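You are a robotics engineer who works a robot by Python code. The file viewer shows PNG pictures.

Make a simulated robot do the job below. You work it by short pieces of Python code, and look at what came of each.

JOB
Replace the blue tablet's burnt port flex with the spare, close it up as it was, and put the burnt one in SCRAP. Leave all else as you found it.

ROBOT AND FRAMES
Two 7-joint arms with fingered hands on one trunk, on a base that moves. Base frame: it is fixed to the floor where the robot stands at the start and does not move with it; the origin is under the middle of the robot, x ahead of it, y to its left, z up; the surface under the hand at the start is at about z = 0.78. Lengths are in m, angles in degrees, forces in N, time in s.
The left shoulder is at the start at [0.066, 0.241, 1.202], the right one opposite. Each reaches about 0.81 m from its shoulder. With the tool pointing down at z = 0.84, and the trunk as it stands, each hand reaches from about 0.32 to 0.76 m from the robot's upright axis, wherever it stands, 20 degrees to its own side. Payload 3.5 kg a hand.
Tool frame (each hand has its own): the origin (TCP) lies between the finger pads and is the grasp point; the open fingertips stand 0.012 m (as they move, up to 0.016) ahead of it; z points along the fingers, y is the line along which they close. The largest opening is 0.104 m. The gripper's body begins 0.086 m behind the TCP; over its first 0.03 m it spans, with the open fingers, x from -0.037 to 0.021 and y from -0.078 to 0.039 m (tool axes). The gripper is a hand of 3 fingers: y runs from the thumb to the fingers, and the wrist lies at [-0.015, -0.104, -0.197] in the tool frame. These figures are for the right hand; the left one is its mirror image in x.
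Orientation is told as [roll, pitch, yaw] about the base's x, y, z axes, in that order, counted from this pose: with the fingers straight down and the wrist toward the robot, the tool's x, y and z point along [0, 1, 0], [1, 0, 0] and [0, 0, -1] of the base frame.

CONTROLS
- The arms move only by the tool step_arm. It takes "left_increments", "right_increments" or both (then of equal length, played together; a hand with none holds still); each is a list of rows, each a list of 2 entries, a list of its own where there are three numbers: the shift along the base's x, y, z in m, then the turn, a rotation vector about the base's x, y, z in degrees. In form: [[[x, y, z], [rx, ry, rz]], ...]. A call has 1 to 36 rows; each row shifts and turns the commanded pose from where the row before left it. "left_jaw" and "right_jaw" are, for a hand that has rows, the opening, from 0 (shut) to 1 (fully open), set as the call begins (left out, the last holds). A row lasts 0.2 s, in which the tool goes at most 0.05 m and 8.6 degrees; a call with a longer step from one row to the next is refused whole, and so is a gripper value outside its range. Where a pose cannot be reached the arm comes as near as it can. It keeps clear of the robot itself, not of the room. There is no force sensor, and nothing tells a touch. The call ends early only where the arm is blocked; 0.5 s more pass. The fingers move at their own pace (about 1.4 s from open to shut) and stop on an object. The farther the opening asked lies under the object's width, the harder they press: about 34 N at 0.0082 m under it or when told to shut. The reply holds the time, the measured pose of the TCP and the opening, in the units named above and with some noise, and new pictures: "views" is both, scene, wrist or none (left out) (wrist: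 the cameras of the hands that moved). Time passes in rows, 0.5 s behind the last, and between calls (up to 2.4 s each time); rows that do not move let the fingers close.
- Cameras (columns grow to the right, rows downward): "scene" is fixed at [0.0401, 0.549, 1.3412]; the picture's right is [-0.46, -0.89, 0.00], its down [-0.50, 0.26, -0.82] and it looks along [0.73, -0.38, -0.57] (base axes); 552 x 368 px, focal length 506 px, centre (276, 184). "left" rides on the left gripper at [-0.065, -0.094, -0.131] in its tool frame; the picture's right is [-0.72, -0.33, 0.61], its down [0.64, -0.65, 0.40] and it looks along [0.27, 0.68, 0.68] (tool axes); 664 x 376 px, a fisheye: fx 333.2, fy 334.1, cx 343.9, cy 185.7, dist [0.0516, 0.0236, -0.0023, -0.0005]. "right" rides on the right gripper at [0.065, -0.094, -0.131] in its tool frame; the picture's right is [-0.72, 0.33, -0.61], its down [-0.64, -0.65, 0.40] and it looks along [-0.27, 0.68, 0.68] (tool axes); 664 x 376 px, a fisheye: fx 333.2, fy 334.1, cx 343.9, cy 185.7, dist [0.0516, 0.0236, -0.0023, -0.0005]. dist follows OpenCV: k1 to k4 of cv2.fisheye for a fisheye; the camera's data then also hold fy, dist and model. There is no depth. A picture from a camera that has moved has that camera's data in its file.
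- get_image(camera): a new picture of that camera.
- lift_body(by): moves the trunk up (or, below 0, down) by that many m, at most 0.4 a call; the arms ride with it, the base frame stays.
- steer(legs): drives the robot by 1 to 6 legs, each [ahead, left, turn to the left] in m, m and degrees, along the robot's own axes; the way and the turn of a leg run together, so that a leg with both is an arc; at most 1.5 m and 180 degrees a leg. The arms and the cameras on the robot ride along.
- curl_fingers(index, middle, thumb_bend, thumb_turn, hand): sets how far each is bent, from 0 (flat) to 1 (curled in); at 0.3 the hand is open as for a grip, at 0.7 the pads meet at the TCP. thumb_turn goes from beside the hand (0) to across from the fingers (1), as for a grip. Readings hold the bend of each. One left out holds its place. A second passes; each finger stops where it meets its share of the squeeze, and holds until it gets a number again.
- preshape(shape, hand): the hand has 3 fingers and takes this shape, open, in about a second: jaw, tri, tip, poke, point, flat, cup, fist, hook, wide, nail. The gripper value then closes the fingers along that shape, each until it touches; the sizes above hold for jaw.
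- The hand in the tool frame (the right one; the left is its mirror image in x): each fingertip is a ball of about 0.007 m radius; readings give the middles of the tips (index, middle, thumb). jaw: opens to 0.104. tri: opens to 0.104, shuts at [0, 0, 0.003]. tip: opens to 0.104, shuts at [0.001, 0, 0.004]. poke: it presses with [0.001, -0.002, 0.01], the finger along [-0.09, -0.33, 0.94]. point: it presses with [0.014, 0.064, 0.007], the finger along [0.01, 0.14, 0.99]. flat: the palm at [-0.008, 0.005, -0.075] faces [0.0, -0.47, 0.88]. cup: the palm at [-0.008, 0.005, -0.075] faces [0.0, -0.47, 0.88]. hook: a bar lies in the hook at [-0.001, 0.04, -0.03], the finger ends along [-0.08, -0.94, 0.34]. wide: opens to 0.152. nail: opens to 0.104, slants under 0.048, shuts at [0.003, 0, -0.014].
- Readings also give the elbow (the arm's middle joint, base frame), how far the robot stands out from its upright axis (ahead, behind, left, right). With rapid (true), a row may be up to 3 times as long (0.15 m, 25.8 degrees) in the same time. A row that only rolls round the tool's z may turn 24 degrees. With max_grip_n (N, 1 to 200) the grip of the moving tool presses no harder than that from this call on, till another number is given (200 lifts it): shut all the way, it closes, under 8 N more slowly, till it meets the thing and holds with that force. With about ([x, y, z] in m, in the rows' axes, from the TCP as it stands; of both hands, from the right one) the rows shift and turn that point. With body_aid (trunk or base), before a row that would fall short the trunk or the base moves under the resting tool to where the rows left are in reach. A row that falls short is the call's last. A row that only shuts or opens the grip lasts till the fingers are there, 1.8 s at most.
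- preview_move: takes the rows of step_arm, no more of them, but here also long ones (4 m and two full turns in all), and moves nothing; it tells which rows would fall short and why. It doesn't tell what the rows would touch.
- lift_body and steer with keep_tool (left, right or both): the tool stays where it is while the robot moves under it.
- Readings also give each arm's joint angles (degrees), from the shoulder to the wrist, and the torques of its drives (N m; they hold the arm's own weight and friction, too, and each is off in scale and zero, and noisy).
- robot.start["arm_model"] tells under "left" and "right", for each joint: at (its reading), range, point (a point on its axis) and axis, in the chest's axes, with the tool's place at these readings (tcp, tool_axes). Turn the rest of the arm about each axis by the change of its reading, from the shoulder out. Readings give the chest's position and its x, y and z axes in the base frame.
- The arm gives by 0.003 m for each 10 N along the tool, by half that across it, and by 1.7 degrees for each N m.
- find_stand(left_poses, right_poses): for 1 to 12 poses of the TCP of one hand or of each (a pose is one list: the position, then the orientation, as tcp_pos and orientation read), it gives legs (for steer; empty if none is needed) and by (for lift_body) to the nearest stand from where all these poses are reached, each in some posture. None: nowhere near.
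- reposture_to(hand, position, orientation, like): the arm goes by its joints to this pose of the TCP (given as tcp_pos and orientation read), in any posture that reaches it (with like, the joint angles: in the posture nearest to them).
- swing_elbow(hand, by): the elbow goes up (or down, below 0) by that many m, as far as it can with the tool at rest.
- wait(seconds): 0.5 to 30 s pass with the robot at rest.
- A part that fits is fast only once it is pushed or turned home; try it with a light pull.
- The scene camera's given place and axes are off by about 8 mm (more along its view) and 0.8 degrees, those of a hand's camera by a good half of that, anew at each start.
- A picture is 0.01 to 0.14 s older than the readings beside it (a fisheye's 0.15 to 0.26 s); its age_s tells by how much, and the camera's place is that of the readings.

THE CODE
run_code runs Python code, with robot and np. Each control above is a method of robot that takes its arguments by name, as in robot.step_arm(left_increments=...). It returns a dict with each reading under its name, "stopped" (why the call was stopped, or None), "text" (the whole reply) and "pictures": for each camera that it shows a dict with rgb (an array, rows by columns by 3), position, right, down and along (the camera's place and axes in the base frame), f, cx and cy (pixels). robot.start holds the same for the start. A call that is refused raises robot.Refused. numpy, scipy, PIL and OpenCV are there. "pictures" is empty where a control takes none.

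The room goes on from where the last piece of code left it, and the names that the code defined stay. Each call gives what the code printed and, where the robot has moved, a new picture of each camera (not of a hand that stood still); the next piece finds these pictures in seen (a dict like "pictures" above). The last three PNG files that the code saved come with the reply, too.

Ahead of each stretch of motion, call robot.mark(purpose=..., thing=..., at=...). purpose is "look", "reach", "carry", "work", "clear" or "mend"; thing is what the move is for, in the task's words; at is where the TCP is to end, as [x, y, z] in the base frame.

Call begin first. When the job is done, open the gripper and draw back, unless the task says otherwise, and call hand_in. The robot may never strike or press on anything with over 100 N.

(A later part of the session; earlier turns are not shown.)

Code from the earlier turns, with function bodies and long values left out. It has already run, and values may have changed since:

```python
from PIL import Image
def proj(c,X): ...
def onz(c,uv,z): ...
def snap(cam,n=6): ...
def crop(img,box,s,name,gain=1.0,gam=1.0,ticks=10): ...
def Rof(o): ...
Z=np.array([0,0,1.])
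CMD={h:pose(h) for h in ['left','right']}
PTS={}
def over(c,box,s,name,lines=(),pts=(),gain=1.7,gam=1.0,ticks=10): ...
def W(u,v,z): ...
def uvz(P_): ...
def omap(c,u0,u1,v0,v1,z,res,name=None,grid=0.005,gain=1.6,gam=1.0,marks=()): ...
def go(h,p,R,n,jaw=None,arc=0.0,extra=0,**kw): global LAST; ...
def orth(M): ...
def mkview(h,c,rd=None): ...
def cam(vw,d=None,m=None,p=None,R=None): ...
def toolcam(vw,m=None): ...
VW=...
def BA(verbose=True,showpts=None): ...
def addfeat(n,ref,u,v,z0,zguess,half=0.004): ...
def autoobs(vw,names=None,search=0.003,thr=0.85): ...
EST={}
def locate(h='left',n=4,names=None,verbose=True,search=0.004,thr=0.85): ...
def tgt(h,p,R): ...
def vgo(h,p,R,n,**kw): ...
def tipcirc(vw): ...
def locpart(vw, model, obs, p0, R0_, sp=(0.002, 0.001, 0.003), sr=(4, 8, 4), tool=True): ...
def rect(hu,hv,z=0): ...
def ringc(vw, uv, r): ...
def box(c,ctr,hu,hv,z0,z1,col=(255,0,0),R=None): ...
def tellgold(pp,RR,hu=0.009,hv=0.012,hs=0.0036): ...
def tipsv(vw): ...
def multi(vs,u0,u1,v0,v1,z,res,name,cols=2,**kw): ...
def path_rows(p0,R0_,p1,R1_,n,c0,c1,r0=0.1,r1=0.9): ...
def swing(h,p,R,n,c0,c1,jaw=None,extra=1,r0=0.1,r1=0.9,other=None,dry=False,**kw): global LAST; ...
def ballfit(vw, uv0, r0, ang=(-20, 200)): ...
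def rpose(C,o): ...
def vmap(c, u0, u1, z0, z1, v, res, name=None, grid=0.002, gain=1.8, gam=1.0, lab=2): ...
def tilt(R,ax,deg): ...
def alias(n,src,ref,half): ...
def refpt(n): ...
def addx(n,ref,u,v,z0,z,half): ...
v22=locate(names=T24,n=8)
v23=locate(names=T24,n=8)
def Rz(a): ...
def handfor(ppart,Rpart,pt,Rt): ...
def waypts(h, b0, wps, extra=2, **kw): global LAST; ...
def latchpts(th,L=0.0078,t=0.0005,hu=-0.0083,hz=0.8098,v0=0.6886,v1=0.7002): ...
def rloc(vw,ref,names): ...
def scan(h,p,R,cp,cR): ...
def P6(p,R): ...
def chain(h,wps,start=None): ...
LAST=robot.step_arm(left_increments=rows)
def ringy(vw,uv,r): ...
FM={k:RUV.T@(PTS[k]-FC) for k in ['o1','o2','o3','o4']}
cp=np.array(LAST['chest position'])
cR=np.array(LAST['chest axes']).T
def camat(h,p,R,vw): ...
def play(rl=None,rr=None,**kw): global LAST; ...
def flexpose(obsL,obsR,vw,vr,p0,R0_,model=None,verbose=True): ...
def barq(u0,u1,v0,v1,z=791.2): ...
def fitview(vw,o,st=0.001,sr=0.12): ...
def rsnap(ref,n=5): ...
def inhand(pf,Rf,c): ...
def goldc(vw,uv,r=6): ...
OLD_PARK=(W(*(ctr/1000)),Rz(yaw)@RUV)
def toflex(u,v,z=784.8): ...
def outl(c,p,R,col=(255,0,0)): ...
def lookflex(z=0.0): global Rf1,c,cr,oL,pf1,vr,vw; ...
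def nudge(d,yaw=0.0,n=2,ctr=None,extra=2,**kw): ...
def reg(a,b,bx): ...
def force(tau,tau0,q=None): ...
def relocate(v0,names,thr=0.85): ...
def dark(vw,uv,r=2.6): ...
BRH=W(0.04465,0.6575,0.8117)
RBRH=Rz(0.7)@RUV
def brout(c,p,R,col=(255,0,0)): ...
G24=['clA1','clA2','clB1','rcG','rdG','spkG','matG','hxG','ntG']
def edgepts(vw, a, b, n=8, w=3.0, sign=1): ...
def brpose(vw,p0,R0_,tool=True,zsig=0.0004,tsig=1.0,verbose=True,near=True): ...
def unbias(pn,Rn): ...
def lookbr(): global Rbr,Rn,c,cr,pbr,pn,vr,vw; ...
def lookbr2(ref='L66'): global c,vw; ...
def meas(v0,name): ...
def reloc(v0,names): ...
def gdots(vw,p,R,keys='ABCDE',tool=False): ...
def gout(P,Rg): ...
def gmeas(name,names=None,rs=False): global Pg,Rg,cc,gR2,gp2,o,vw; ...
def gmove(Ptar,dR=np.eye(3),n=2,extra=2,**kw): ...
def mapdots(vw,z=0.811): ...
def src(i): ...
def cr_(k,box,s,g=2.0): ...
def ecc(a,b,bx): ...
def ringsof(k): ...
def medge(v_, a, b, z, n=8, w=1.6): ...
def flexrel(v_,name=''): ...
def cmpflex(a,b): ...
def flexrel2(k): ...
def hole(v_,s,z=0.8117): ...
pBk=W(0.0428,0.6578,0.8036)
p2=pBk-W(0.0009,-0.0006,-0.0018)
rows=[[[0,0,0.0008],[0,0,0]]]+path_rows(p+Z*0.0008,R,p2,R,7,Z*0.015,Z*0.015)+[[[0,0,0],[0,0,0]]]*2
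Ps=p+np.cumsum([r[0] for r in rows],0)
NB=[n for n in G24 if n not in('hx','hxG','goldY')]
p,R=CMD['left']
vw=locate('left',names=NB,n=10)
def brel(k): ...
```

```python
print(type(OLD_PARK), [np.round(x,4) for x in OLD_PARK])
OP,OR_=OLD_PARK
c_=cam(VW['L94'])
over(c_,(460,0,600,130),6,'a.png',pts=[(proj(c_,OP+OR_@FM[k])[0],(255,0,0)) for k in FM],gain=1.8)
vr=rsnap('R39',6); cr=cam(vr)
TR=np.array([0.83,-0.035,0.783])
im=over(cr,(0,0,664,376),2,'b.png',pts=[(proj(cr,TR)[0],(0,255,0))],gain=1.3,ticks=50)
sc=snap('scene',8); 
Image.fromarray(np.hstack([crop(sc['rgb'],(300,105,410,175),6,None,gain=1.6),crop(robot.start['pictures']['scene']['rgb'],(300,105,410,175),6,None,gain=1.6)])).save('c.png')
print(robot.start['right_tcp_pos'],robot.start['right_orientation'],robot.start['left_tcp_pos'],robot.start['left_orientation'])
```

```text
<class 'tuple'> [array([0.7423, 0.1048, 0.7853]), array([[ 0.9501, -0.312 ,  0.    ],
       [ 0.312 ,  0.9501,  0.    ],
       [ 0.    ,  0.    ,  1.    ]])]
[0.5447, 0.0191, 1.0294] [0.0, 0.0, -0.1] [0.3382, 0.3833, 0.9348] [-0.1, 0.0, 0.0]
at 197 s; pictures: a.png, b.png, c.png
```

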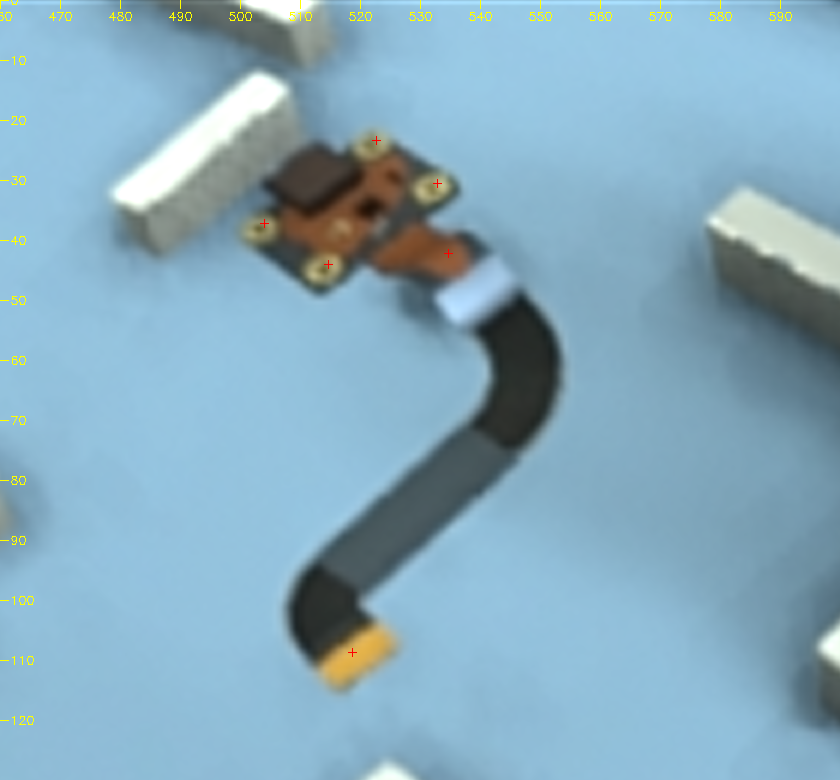

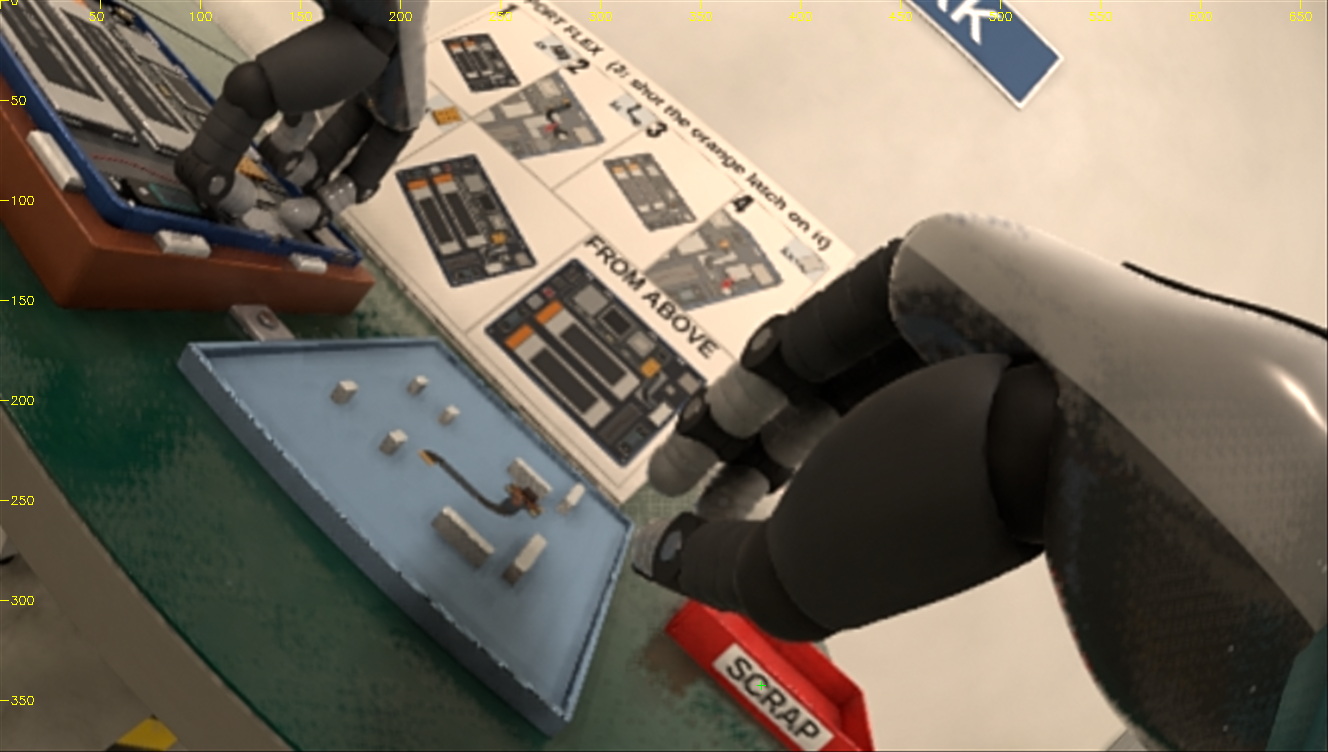

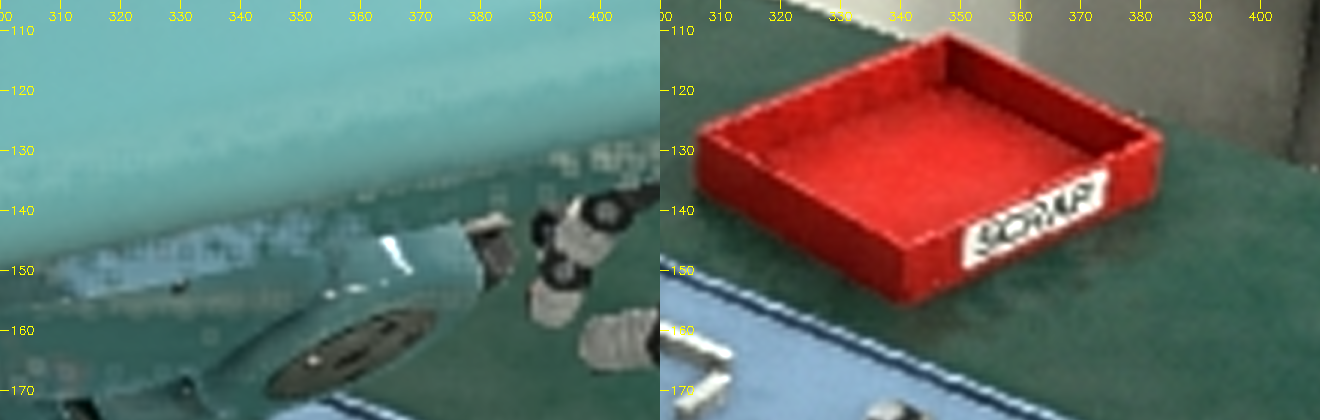

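```python
s0=robot.start['pictures']['scene']
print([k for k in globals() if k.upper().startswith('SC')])
try: scc=SC if isinstance(SC,dict) else s0
except: scc=s0
for nm,q in dict(nearL=(340.3,146),nearR=(383.2,127.3),farR=(348,110.7),farL=(306,127)).items():
    print(nm,(uvz(onz(s0,q,0.806))*1000).round(0),(uvz(onz(scc,q,0.806))*1000).round(0))
print('bottom',(uvz(onz(s0,(340.8,155.6),0.781))*1000).round(0),(uvz(onz(cr,(333,315.5),0.781))*1000).round(0),(uvz(onz(cr,(345,299.5),0.806))*1000).round(0))
HUMP=OP+OR_@FM['hump']; print((uvz(HUMP)*1000).round(1))
Rp=Rof([0,0,-71.8])
pP=HUMP-Rp@np.array([-0.0028,-0.0007,-0.0104]); print((uvz(pP)*1000).round(1),pP)
PRH=np.array([0.56,-0.22,0.98]); RRH=Rof([0,-10,20])
swing('left',pP+Z*0.014,Rp,20,Z*0.07,Z*0.07,r0=0.1,r1=0.92,other=('right',PRH,RRH,np.array([-0.04,-0.05,0.03]),np.array([0,0.04,0])),dry=True)
qL=np.array(LAST['left_joint angles']); print(qL)
for yw in [-72,-50,-35,-25,-15,0]:
    print(yw,scan('left',W(0.365,0.735,0.781),Rof([0,0,yw]),cp,cR))
```

```text
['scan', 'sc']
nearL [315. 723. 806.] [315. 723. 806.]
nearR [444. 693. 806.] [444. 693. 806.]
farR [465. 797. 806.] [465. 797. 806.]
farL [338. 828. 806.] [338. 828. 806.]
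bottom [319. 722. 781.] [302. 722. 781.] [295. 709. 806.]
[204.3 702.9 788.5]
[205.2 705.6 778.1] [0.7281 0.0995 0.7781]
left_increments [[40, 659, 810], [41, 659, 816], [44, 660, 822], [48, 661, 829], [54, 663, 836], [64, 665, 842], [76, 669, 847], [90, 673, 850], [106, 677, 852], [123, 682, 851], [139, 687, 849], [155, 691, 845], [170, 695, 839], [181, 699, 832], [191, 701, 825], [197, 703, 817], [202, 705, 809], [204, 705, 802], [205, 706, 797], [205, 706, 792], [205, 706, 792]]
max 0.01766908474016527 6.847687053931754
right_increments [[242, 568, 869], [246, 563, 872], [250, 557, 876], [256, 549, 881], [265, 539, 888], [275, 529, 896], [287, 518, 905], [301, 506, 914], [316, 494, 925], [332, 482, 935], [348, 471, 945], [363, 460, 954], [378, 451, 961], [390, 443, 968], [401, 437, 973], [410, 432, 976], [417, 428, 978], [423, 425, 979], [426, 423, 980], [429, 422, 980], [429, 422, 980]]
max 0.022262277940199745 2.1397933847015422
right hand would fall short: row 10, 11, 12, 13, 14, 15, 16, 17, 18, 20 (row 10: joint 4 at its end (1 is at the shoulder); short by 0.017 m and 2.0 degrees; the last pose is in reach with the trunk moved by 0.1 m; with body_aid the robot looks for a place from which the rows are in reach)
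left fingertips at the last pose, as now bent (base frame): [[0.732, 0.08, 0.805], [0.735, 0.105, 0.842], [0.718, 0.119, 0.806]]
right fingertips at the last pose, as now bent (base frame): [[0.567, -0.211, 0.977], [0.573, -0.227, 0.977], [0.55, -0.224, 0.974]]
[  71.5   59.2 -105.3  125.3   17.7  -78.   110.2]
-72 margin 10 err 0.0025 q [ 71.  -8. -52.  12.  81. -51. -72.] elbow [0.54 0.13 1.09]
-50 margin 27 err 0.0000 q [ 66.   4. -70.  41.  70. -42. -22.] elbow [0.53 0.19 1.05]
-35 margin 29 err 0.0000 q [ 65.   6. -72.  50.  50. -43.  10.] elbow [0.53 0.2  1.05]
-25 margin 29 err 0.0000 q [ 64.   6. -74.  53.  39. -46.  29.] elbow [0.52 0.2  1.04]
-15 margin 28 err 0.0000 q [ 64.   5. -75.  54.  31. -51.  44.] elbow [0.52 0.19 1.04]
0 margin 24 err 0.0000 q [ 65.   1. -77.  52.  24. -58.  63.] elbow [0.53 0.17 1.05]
at 197 s; pictures: scene
```

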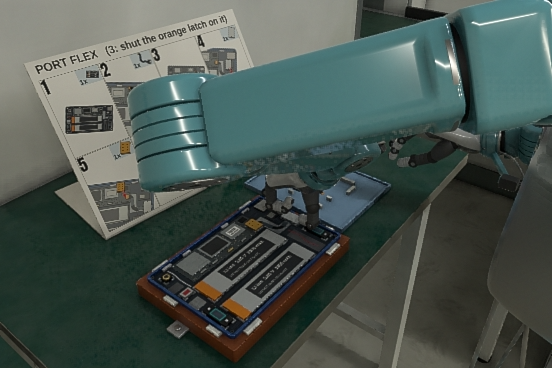

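```python
for P_,o_ in [((0.62,-0.22,0.98),(0,-15,25)),((0.63,-0.20,0.97),(0,-25,30)),((0.60,-0.21,0.98),(0,0,30))]:
    rr=path_rows(*CMD['right'],np.array(P_),Rof(o_),20,np.array([-0.0,-0.05,0.03]),np.array([0,0.04,0]),0,1)
    print(P_,o_,robot.preview_move(right_increments=rr)['text'][:200])
```

```text
(0.62, -0.22, 0.98) (0, -15, 25) right hand would fall short: row 14, 15 (row 14: joint 4 at its end (1 is at the shoulder); short by 0.017 m and 2.0 degrees; the last pose is in reach with the trunk moved by 0.05 m; with body_aid th
(0.63, -0.2, 0.97) (0, -25, 30) every row is in reach
right fingertips at the last pose, as now bent (base frame): [[0.636, -0.19, 0.97], [0.644, -0.205, 0.97], [0.622, -0.205, 0.962]]
(0.6, -0.21, 0.98) (0, 0, 30) every row is in reach
right fingertips at the last pose, as now bent (base frame): [[0.605, -0.2, 0.975], [0.614, -0.215, 0.975], [0.59, -0.216, 0.976]]
at 197 s; pictures: scene
```

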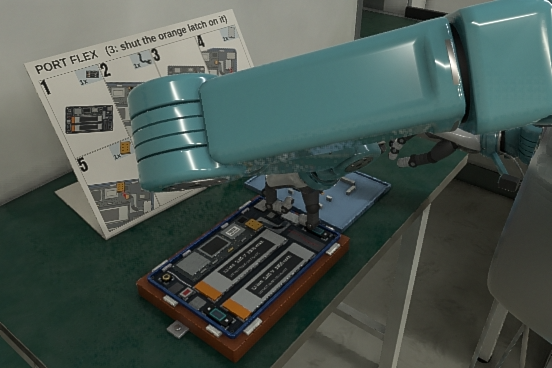

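```python
robot.mark(purpose='reach',thing='burnt port flex',at=pP.tolist())
PRH=np.array([0.63,-0.20,0.97]); RRH=Rof([0,-25,30])
z0=[[[0,0,0],[0,0,0]]]
rl=z0+path_rows(*CMD['left'],pP+Z*0.015,Rp,18,Z*0.065,Z*0.06,0.12,0.92)+z0*2
rr=path_rows(*CMD['right'],PRH,RRH,16,np.array([0,-0.05,0.03]),np.array([0,0.04,0]),0,1)+z0*5
print(robot.preview_move(left_increments=rl,right_increments=rr)['text'][:40])
play(rl,rr,left_jaw=0.335,right_jaw=1.0)
vw=mkview('left',snap('left',8),LAST); VW['L95']=vw
c_=cam(vw)
over(c_,(280,170,440,330),6,'a.png',pts=[(proj(c_,OP+OR_@FM[k])[0],(255,0,0)) for k in FM],gain=1.6,lines=tipcirc(vw))
print({k:proj(c_,OP+OR_@FM[k])[0].round(1) for k in FM})
```

```text
every row is in reach
left fingertips at
t 201.6 stop None left uvz [205.4 704.1 791.8] cmd [205.2 705.6 793.1] [-0.1, 0.3, -71.8] w 0.0336
   tips [[-2.1, 23.5, -13.4], [-2.5, -24.9, -14.6]] bend [0.68, 0.93, 0.48, 1.0] tau [9.23, 1.53, 5.8, 0.97, 0.27, 0.55, 0.08]
t 201.6 stop None right uvz [439.6 493.9 969.5] cmd [439.  494.2 970. ] [-0.3, -25.1, 30.2] w 0.098
   tips [[6.8, 55.6, 4.1], [0.2, -59.3, 2.1]] bend [0.31, 0.3, 0.34, 0.97] tau [9.67, 0.68, 4.29, 1.55, -0.43, 0.39, 0.06]
{'o1': array([330.1, 295.7]), 'o2': array([321.3, 271.6]), 'o3': array([344.5, 284.2]), 'o4': array([335.3, 261.6]), 'hump': array([352.7, 259. ]), 'tongue': array([434.5, 285.7])}
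at 205 s; pictures: scene, right, left, a.png
```

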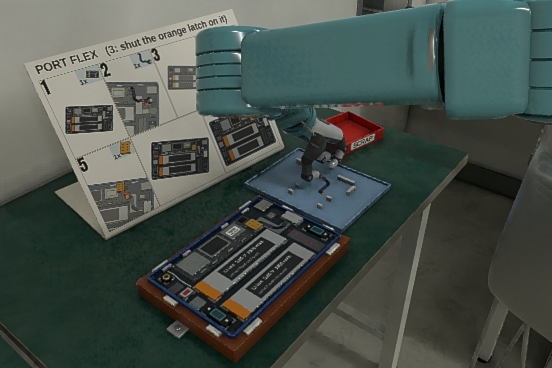

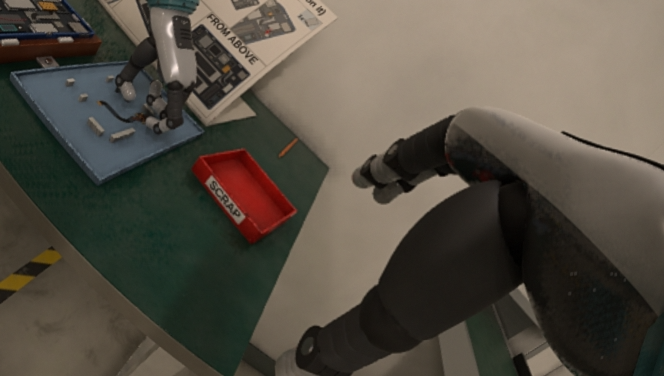

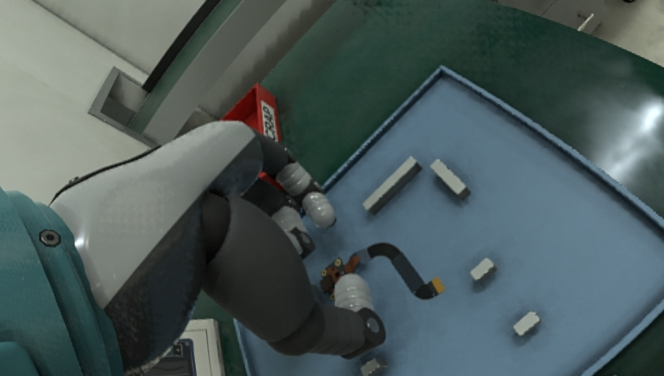

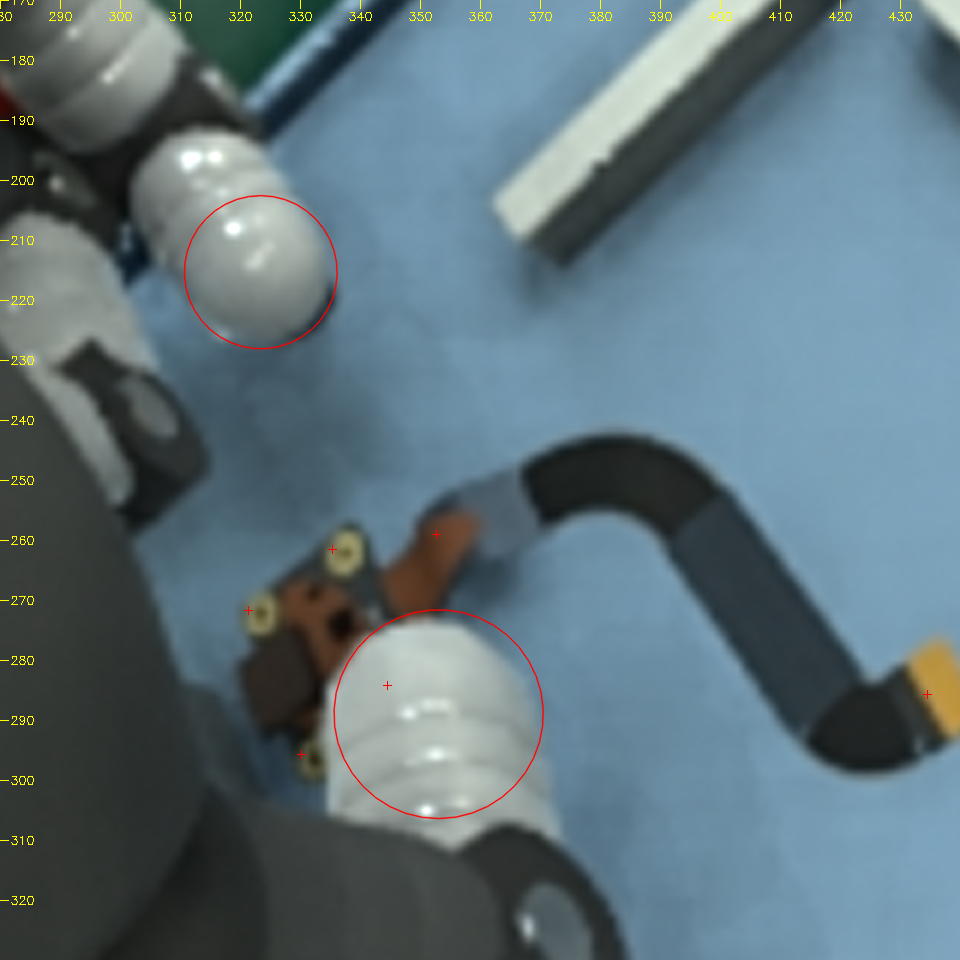

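```python
for k in FM: PTS['P'+k]=OP+OR_@FM[k]
ob={'Po4':ringy(vw,(337.3,262),5),'Po2':ringy(vw,(323.4,272.3),5),'Ptongue':goldc(vw,(437,285),r=9)}
print(ob)
fitview(vw,ob,st=0.0012,sr=0.15)
c_=cam(vw); print('crest in tool',((HUMP-c_['p'])@c_['R']*1000).round(1))
vr=mkview('right',snap('right',8),LAST); VW['R95']=vr; cr=cam(vr)
over(cr,(180,135,310,255),8,'a.png',gain=1.8)
over(cr,(0,0,200,190),5,'b.png',gain=1.8,pts=[(proj(cr,PTS[k])[0],(255,0,0)) for k in ['matN','matG','Ptongue','Po4','boltN']])
```

```text
{'Po4': array([337.5677, 262.1712]), 'Po2': array([324.0197, 272.4895]), 'Ptongue': array([437.5502, 284.8879])}
left vis [205.29 703.85 791.91] [ -0.03   0.27 -72.21] vis-cmd [ 0.06 -1.74 -1.19] res [ 0.2 -0.1 -0.2 -0.2 -0.   0.2]
crest in tool [-1.1 -0.9  3.4]
at 209 s; pictures: a.png, b.png
```

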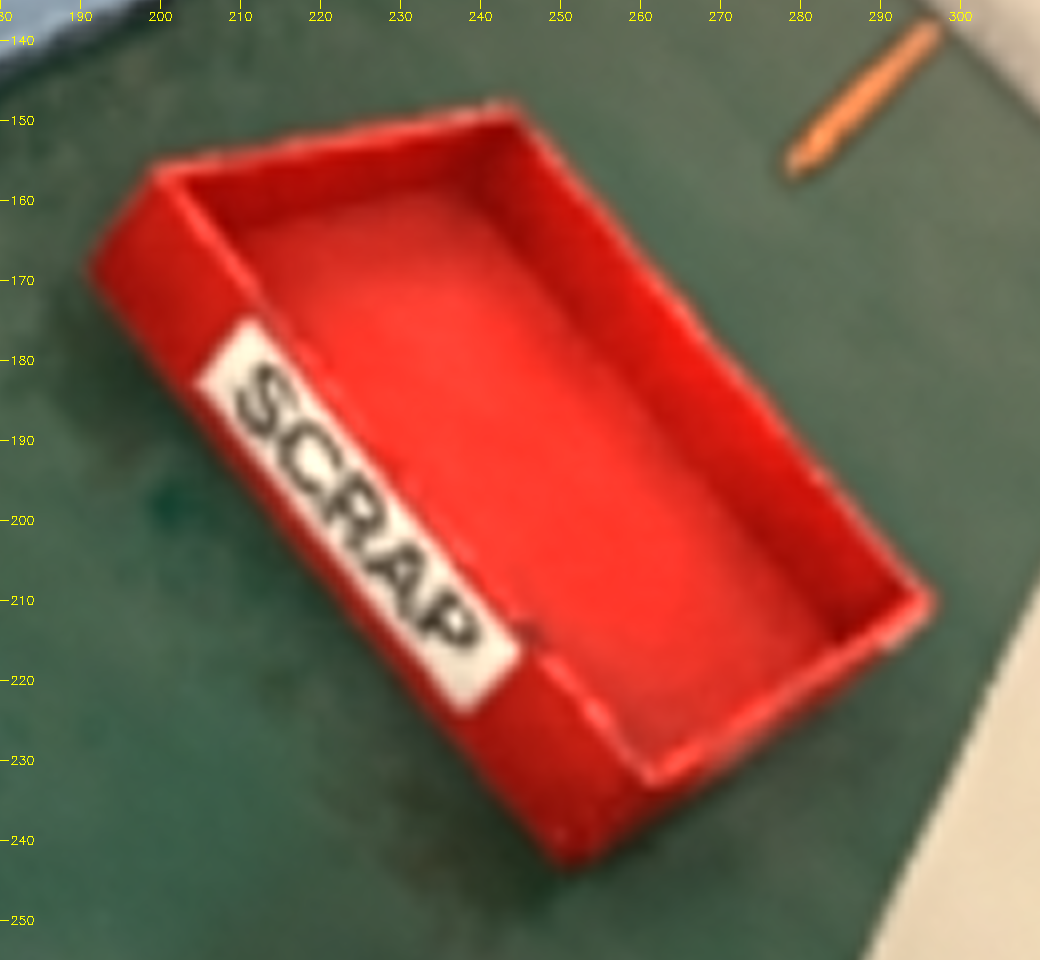

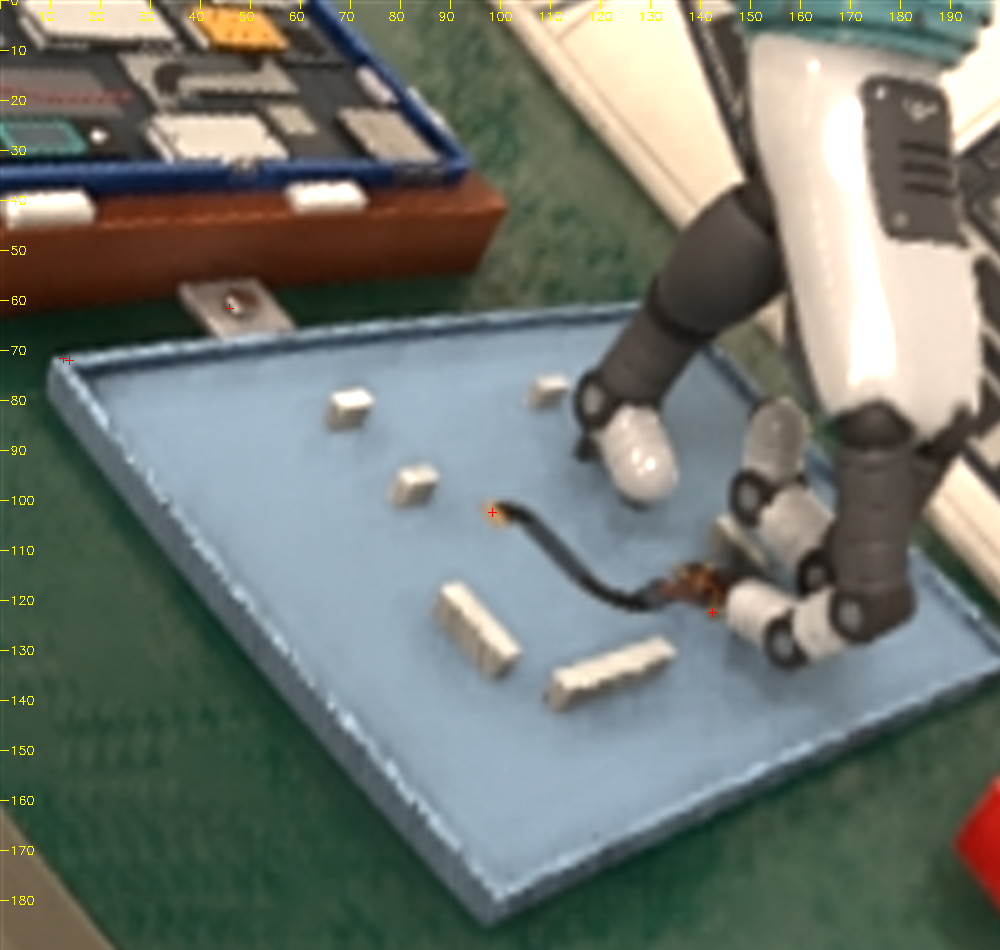

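```python
Bc=[onz(cr,q,0.7810) for q in [(191.3,168.5),(251.5,243.5)]]
print([(uvz(x)*1000).round(1) for x in Bc])
for zt in (0.803,0.806,0.809):
    print(zt,[(uvz(onz(cr,q,zt))*1000).round(0)[:2].tolist() for q in [(199.5,156.5),(261.3,232.5),(296.3,210.3),(244,148.5)]])
Rv=EST['left'][1]
pP=HUMP-Rv@np.array([-0.0024,-0.0007,-0.0102])
robot.mark(purpose='reach',thing='burnt port flex',at=pP.tolist())
vgo('left',pP+Z*0.0007,Rv,4,jaw=0.13,extra=2)
vw=mkview('left',snap('left',6),LAST); VW['L96']=vw; vw['d']=VW['L95']['d']; c_=cam(vw)
print({k:proj(c_,PTS[k])[0].round(1) for k in ob})
ob2={'Po4':ringy(vw,proj(c_,PTS['Po4'])[0],5),'Po2':ringy(vw,proj(c_,PTS['Po2'])[0],5),'Ptongue':goldc(vw,proj(c_,PTS['Ptongue'])[0],r=9)}
print(ob2)
over(c_,(280,170,450,330),6,'a.png',pts=[(proj(c_,OP+OR_@FM[k])[0],(255,0,0)) for k in FM],gain=1.6,lines=tipcirc(vw))
```

```text
[array([303.1, 725.9, 781. ]), array([428.1, 696.4, 781. ])]
0.803 [[302.0, 727.0], [427.0, 698.0], [453.0, 804.0], [327.0, 834.0]]
0.806 [[303.0, 722.0], [427.0, 694.0], [452.0, 799.0], [328.0, 828.0]]
0.809 [[304.0, 718.0], [426.0, 689.0], [451.0, 793.0], [329.0, 822.0]]
t 210.9 stop None left uvz [205.2 705.7 778.7] cmd [205.1 706.9 780.2] [-0.1, 0.3, -71.8] w 0.015
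   tips [[-2.7, 13.6, -13.5], [-2.7, -15.1, -15.1]] bend [0.73, 0.93, 0.5, 1.0] tau [9.26, 1.65, 5.65, 0.69, 0.31, 0.47, 0.07]
{'Po4': array([325.7, 253.6]), 'Po2': array([311.3, 264.4]), 'Ptongue': array([429.7, 276.7])}
{'Po4': array([324.5896, 254.5644]), 'Po2': array([310.4206, 265.5383]), 'Ptongue': array([428.4518, 277.1975])}
at 213 s; pictures: scene, left, a.png
```

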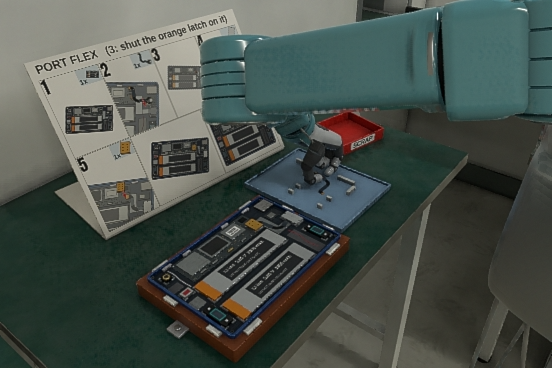

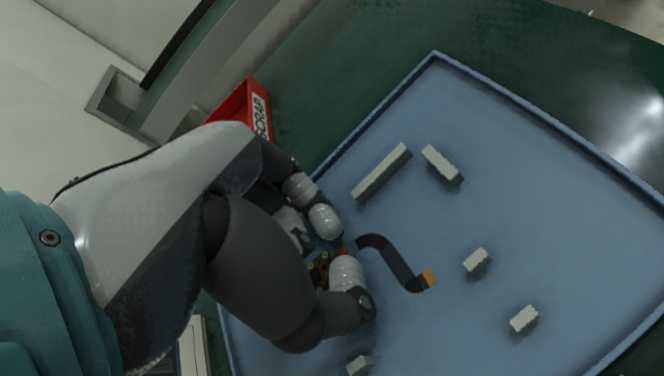

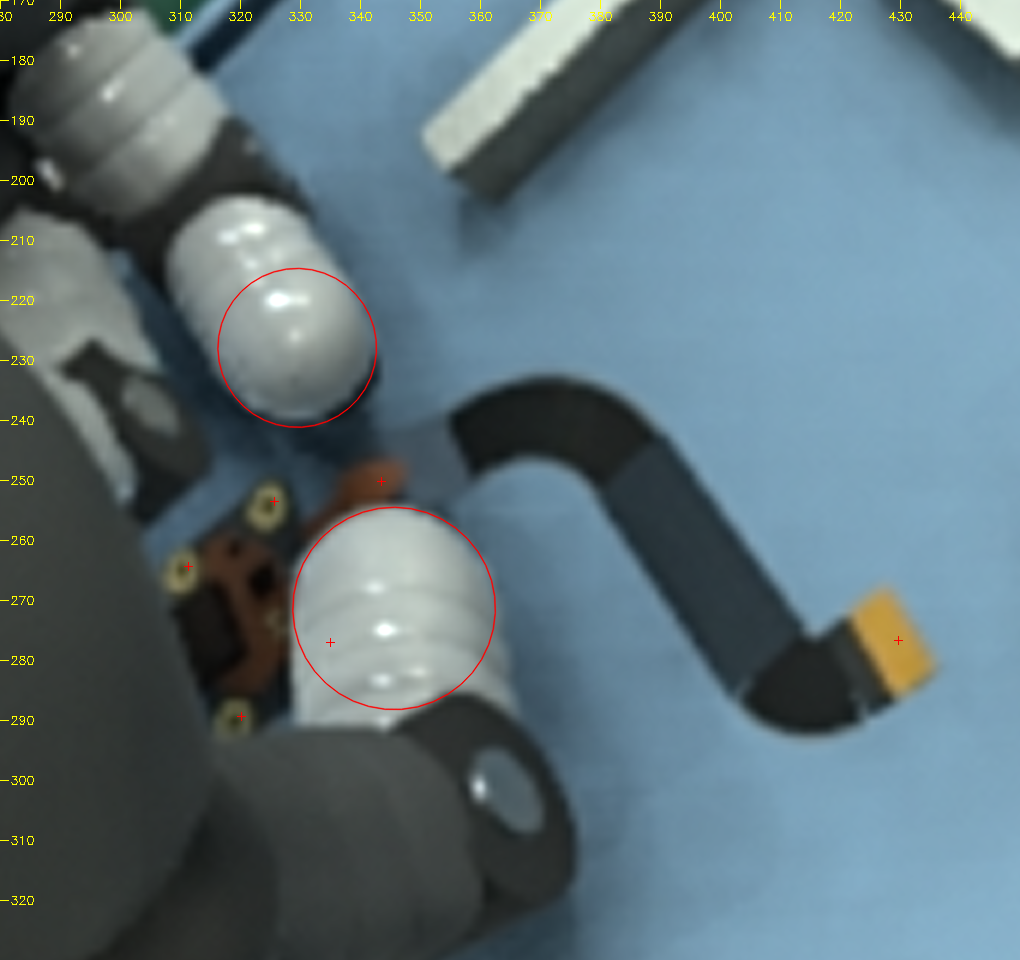

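```python
fitview(vw,ob2,st=0.0012,sr=0.15); c_=cam(vw); print('crest in tool',((HUMP-c_['p'])@c_['R']*1000).round(1))
dz=float(np.clip(pP[2]-c_['p'][2]-0.0002,-0.0015,0)); print(dz)
p,R=CMD['left']
go('left',p+Z*dz,R,1)
go('left',*CMD['left'],1,jaw=0.0,max_grip_n=5)
robot.mark(purpose='carry',thing='burnt port flex',at=W(0.372,0.757,0.784).tolist())
play([[[0,0,0.004],[0,0,0]],[[0,0,0.008],[0,0,0]],[[0,0,0],[0,0,0]]])
vw=mkview('left',snap('left',6),LAST); VW['L97']=vw
over(toolcam(vw),(280,170,450,330),6,'a.png',gain=1.6)
```

```text
left vis [205.18 705.33 778.81] [ -0.     0.26 -72.34] vis-cmd [ 0.09 -1.6  -1.38] res [ 0.1 -0.1 -0.1 -0.2 -0.   0.3]
crest in tool [-2.5 -0.7 -9.7]
-0.0007127166610040534
t 215.8 stop None left uvz [205.8 705.4 777. ] cmd [205.1 706.9 779.5] [-0.1, 0.3, -71.8] w 0.0145
   tips [[-2.7, 13.6, -13.5], [-2.7, -15.1, -15.1]] bend [0.73, 0.93, 0.5, 1.0] tau [8.63, 0.77, 6.03, 0.54, 0.35, 0.51, -0.01]
t 217.4 stop None left uvz [205.9 705.3 777.4] cmd [205.1 706.9 779.5] [-0.1, 0.3, -71.8] w 0.0034
   tips [[-3.8, 7.1, -14.3], [-2.0, -11.7, -15.9]] bend [0.76, 0.96, 0.5, 1.0] tau [9.05, 1.86, 5.46, 0.6, 0.25, 0.42, 0.03]
t 218.4 stop None left uvz [205.  706.5 789.3] cmd [205.1 706.9 791.5] [0.1, 0.3, -71.6] w 0.0039
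   tips [[-4.4, 5.8, -14.0], [-2.0, -11.7, -15.9]] bend [0.76, 1.0, 0.5, 1.0] tau [9.21, 1.86, 5.77, 0.82, 0.23, 0.35, 0.08]
at 221 s; pictures: scene, left, a.png
```

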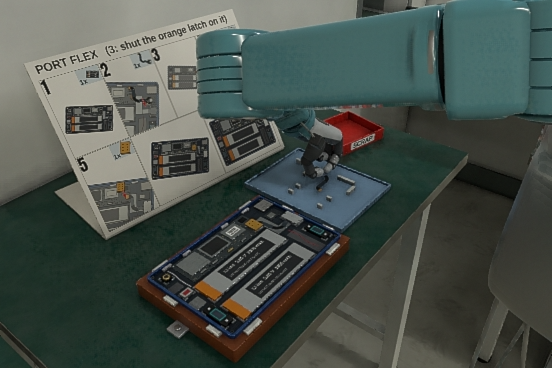

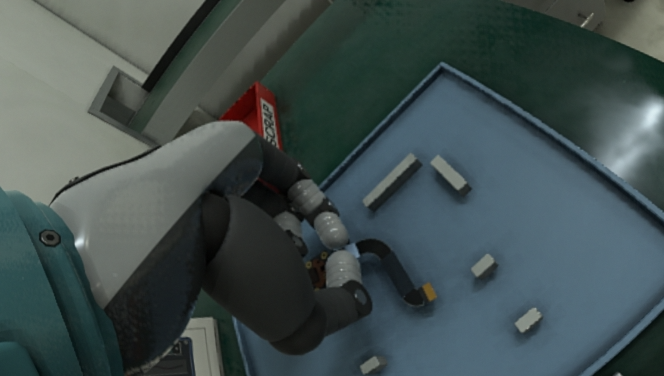

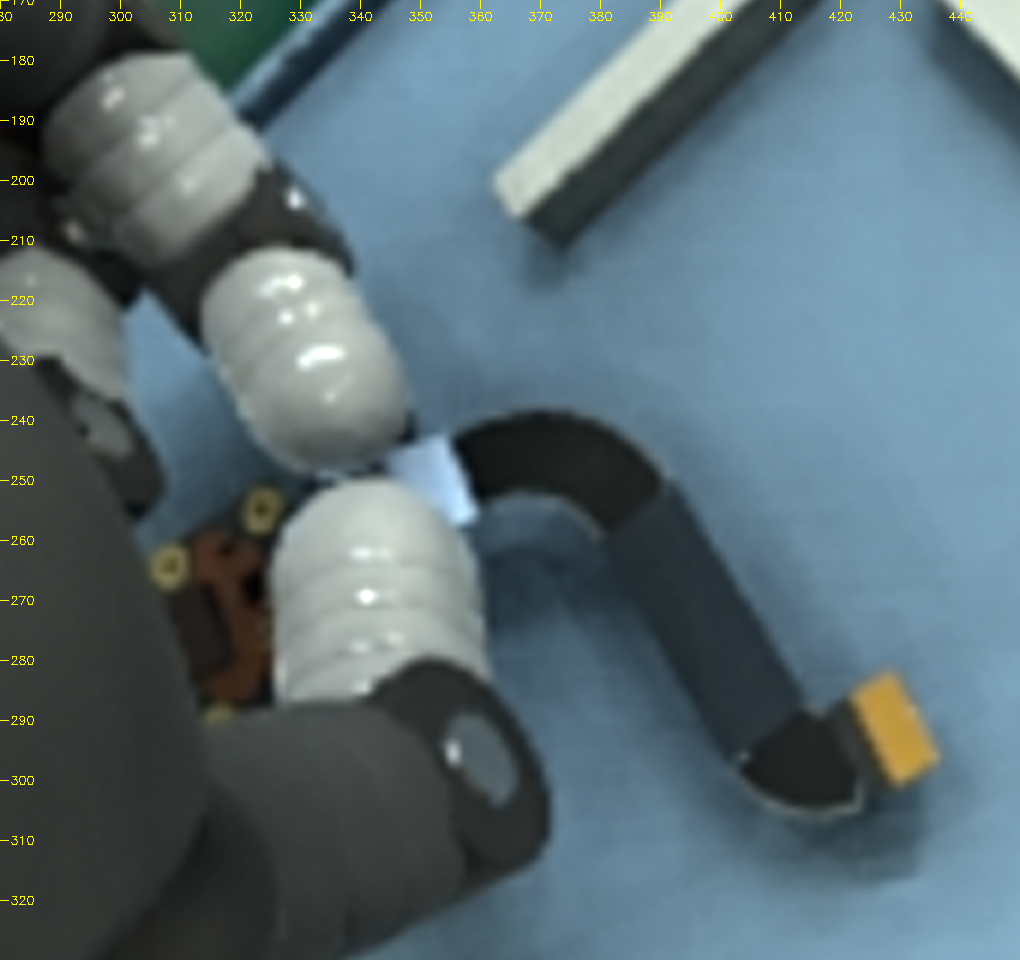

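```python
oo={'o4':ringy(vw,(323.7,255),5),'o2':ringy(vw,(308.2,264.3),5),'tongue':goldc(vw,(429,291.5),r=10),'hump':np.array([343.,250.])}
c96=cam(VW['L96']); p0=(OP-c96['p'])@c96['R']; R0_=c96['R'].T@OR_
fp,fR=locpart(vw,FM,{k:oo[k] for k in ['o4','o2','tongue']},p0,R0_,sp=(0.003,0.003,0.003),sr=(12,12,12))
print({k:((fp+fR@FM[k])*1000).round(1) for k in FM})
TC=[onz(cr,q,0.8037) for q in [(199.5,156.5),(261.3,232.5),(296.3,210.3),(244,148.5)]]; TCc=np.mean(TC,0); print(TCc,(uvz(TCc)*1000).round())
ex=(TC[1]-TC[0]+TC[2]-TC[3]); ex/=np.linalg.norm(ex); ey=np.cross(Z,ex); print('half',np.linalg.norm(TC[1]-TC[0])/2,np.linalg.norm(TC[3]-TC[0])/2)
ext=np.array([[0.010,0.011,0],[0.010,-0.011,0],[-0.052,0.041,0],[-0.052,0.034,0],[-0.040,-0.001,0],[-0.038,0.041,0]])
for yw in (-55,-45,-35):
    Rt=Rof([0,0,yw]); E=(fp+ext@fR.T)@Rt.T
    a=np.c_[E@ex,E@ey]; mid=(a.max(0)+a.min(0))/2
    Pt=TCc-mid[0]*ex-mid[1]*ey-0.006*ey-0.004*ex; Pt[2]=0.783
    print(yw,'span',((a.max(0)-a.min(0))*1000).round(),Pt.round(3),(uvz(Pt)*1000).round(),scan('left',Pt,Rt,cp,cR))
```

```text
part p [15.95 -1.29 -7.7 ] rot [-3.2  2.7  4.6] rms 0.03 sd [2.5 1.4 0.1] [1.  1.2 1.9]
{'o1': array([22.1, -9.2, -7.5]), 'o2': array([21. ,  7.4, -8.5]), 'o3': array([10.9, -9.5, -6.9]), 'o4': array([ 9.8,  6.2, -7.9]), 'hump': array([ -2.1,  -2.9, -10. ]), 'tongue': array([-29.9, -42. ,  -2.6])}
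[ 0.852  -0.0336  0.8037] [377. 765. 804.]
half 0.06399548665863289 0.05485814918241333
-55 span [40. 76.] [ 0.858 -0.042  0.783] [387. 767. 783.] margin 9 err 0.0061 q [ 71. -10. -53.  11.  74. -38. -52.] elbow [0.54 0.12 1.08]
-45 span [37. 80.] [ 0.86  -0.036  0.783] [382. 771. 783.] margin 10 err 0.0030 q [ 71. -10. -57.  12.  71. -37. -38.] elbow [0.54 0.12 1.09]
-35 span [41. 81.] [ 0.861 -0.034  0.783] [381. 773. 783.] margin 10 err 0.0007 q [ 72. -10. -66.  12.  69. -35. -20.] elbow [0.53 0.12 1.09]
at 221 s; pictures: none, as the robot has not moved
```

```python
Rt=Rof([0,-4,-28]); print(Rt[:,2])
E=(fp+ext@fR.T)@Rt.T; a=np.c_[E@ex,E@ey]; mid=(a.max(0)+a.min(0))/2
Pt=TCc-mid[0]*ex-mid[1]*ey-0.003*ey-0.004*ex; Pt[2]=0.784
print('span',((a.max(0)-a.min(0))*1000).round(),Pt.round(3),(uvz(Pt)*1000).round(),(E[:,2]*1000).round(1),scan('left',Pt,Rt,cp,cR))
swing('left',Pt+Z*0.010,Rt,18,Z*0.06,Z*0.085,r0=0.1,r1=0.8,dry=True)
```

```text
[ 0.0616 -0.0327 -0.9976]
span [45. 80.] [ 0.866 -0.033  0.784] [382. 777. 784.] [ 6.7  9.5 -0.4  0.5  5.6  0.3] margin 21 err 0.0000 q [ 69.  -2. -73.  31.  54. -33.   8.] elbow [0.53 0.16 1.06]
left_increments [[205, 707, 796], [207, 708, 802], [210, 709, 809], [216, 711, 817], [226, 715, 825], [239, 720, 832], [255, 727, 839], [274, 734, 844], [294, 742, 847], [314, 750, 848], [332, 758, 845], [348, 764, 841], [361, 769, 834], [371, 773, 826], [377, 775, 817], [380, 777, 808], [382, 777, 800], [382, 777, 794], [382, 777, 794]]
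max 0.021724550057180277 4.075152843657559
every row is in reach
left fingertips at the last pose, as now bent (base frame): [[0.869, -0.04, 0.807], [0.863, -0.023, 0.849], [0.853, -0.03, 0.807]]
at 223 s; pictures: scene
```

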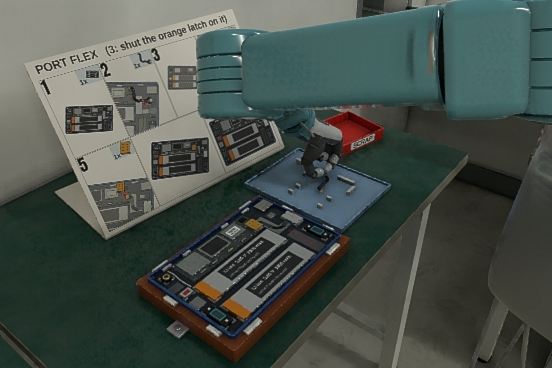

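```python
robot.mark(purpose='carry',thing='burnt port flex',at=Pt.tolist())
swing('left',Pt+Z*0.008,Rt,18,Z*0.06,Z*0.085,r0=0.1,r1=0.8,extra=1)
vw=mkview('left',snap('left',4),LAST); VW['L98']=vw
over(toolcam(vw),(220,120,520,376),4,'a.png',gain=1.6,ticks=20)
vr=mkview('right',snap('right',4),LAST)
over(cam(vr),(180,100,320,255),6,'b.png',gain=1.8)
```

```text
t 227.7 stop None left uvz [382.  777.9 790.8] cmd [382.2 777.4 792. ] [-0.1, -4.2, -28.2] w 0.0025
   tips [[-3.9, 7.5, -14.3], [-2.7, -10.7, -15.1]] bend [0.75, 1.0, 0.5, 1.0] tau [10.41, -1.66, 3.35, -0.85, -0.02, 0.99, 0.08]
at 231 s; pictures: scene, left, a.png, b.png
```

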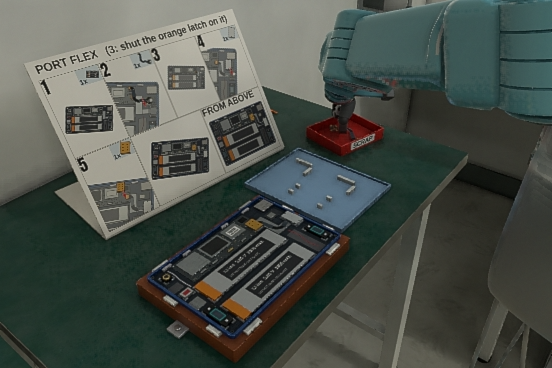

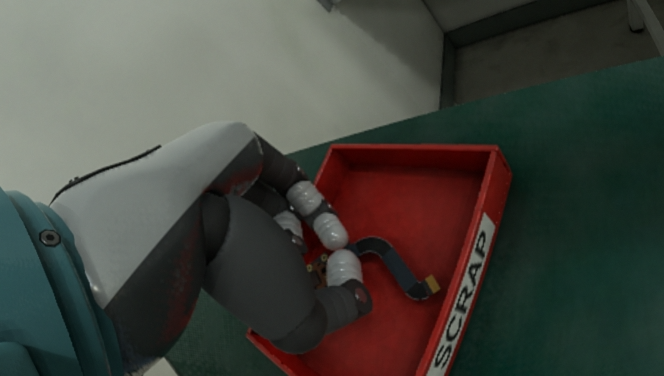

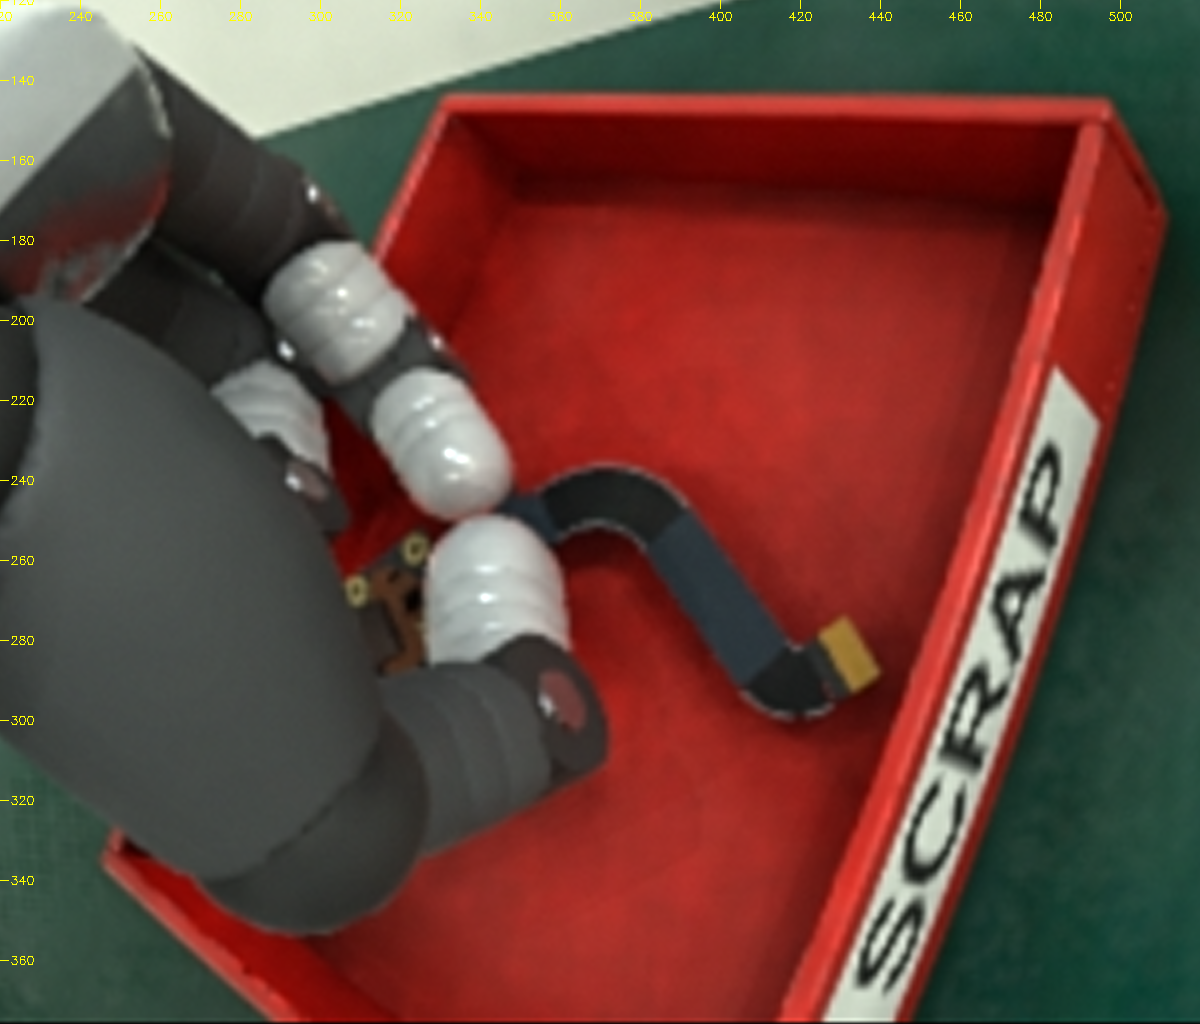

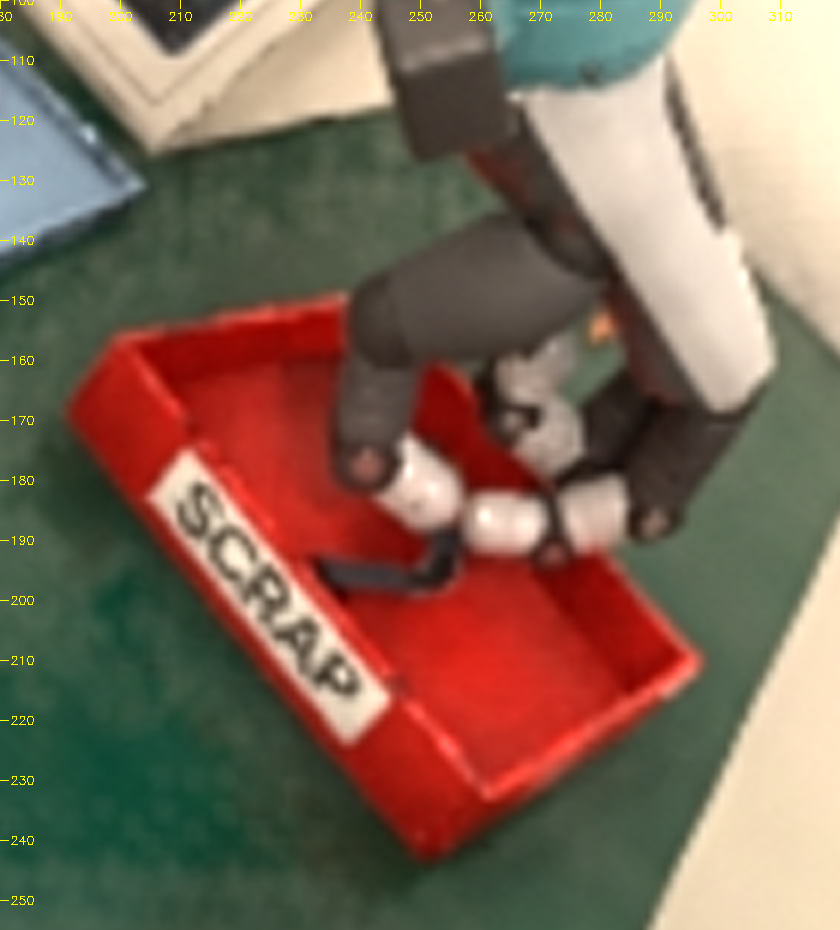

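```python
cr=cam(vr); c_=cam(vw); ph,Rh=c_['p'],c_['R']
def onplane(c,q,P0,n):
    A=np.array(c['position']); B=onz(c,q,0.70); d=B-A; return A+d*((P0-A)@n)/(d@n)
for nm,q in dict(pip=(287,184),dip=(272,187.5),tip=(262,187),thumbj=(241,176)).items():
    X=onplane(cr,q,ph+Rh@[-0.003,0,0],Rh[:,0]); print(nm,((X-ph)@Rh*1000).round(),'ey',round((X-TCc)@ey*1000),'z',round(X[2]*1000))
# tray floor from the left camera: inner corner, top and bottom
T1=onz(c_,(332.5,147.5),0.8037); print('far right top inner',(uvz(T1)*1000).round(1),(uvz(TC[2])*1000).round(1))
for z in (0.782,0.784,0.786): print(z,proj(c_,np.r_[T1[:2],z])[0].round(1))
oo={'o4':ringy(vw,(323.5,257.5),5),'o2':ringy(vw,(309,267.5),5),'tongue':goldc(vw,(432,284),r=10)}
fp2,fR2=locpart(vw,FM,oo,fp,fR,sp=(0.002,0.002,0.002),sr=(8,8,8))
print({k:round((ph+Rh@(fp2+fR2@FM[k]))[2]*1000,1) for k in FM})
```

```text
pip [ -3.  41. -35.] ey 41 z 828
dip [ -3.  24. -20.] ey 29 z 812
tip [ -3.   9. -15.] ey 17 z 806
thumbj [ -3. -30. -21.] ey -14 z 809
far right top inner [448.4 799.4 803.7] [452.4 803.1 803.7]
0.782 [353.4 164.4]
0.784 [351.6 163. ]
0.786 [349.8 161.5]
part p [16.55 -1.49 -5.26] rot [-4.1 -1.4 -5.8] rms 0.23 sd [2.2 1.4 0.2] [0.7 0.9 1.4]
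{'o1': np.float64(793.9), 'o2': np.float64(797.2), 'o3': np.float64(793.7), 'o4': np.float64(796.9), 'hump': np.float64(798.2), 'tongue': np.float64(786.3)}
at 231 s; pictures: none, as the robot has not moved
```

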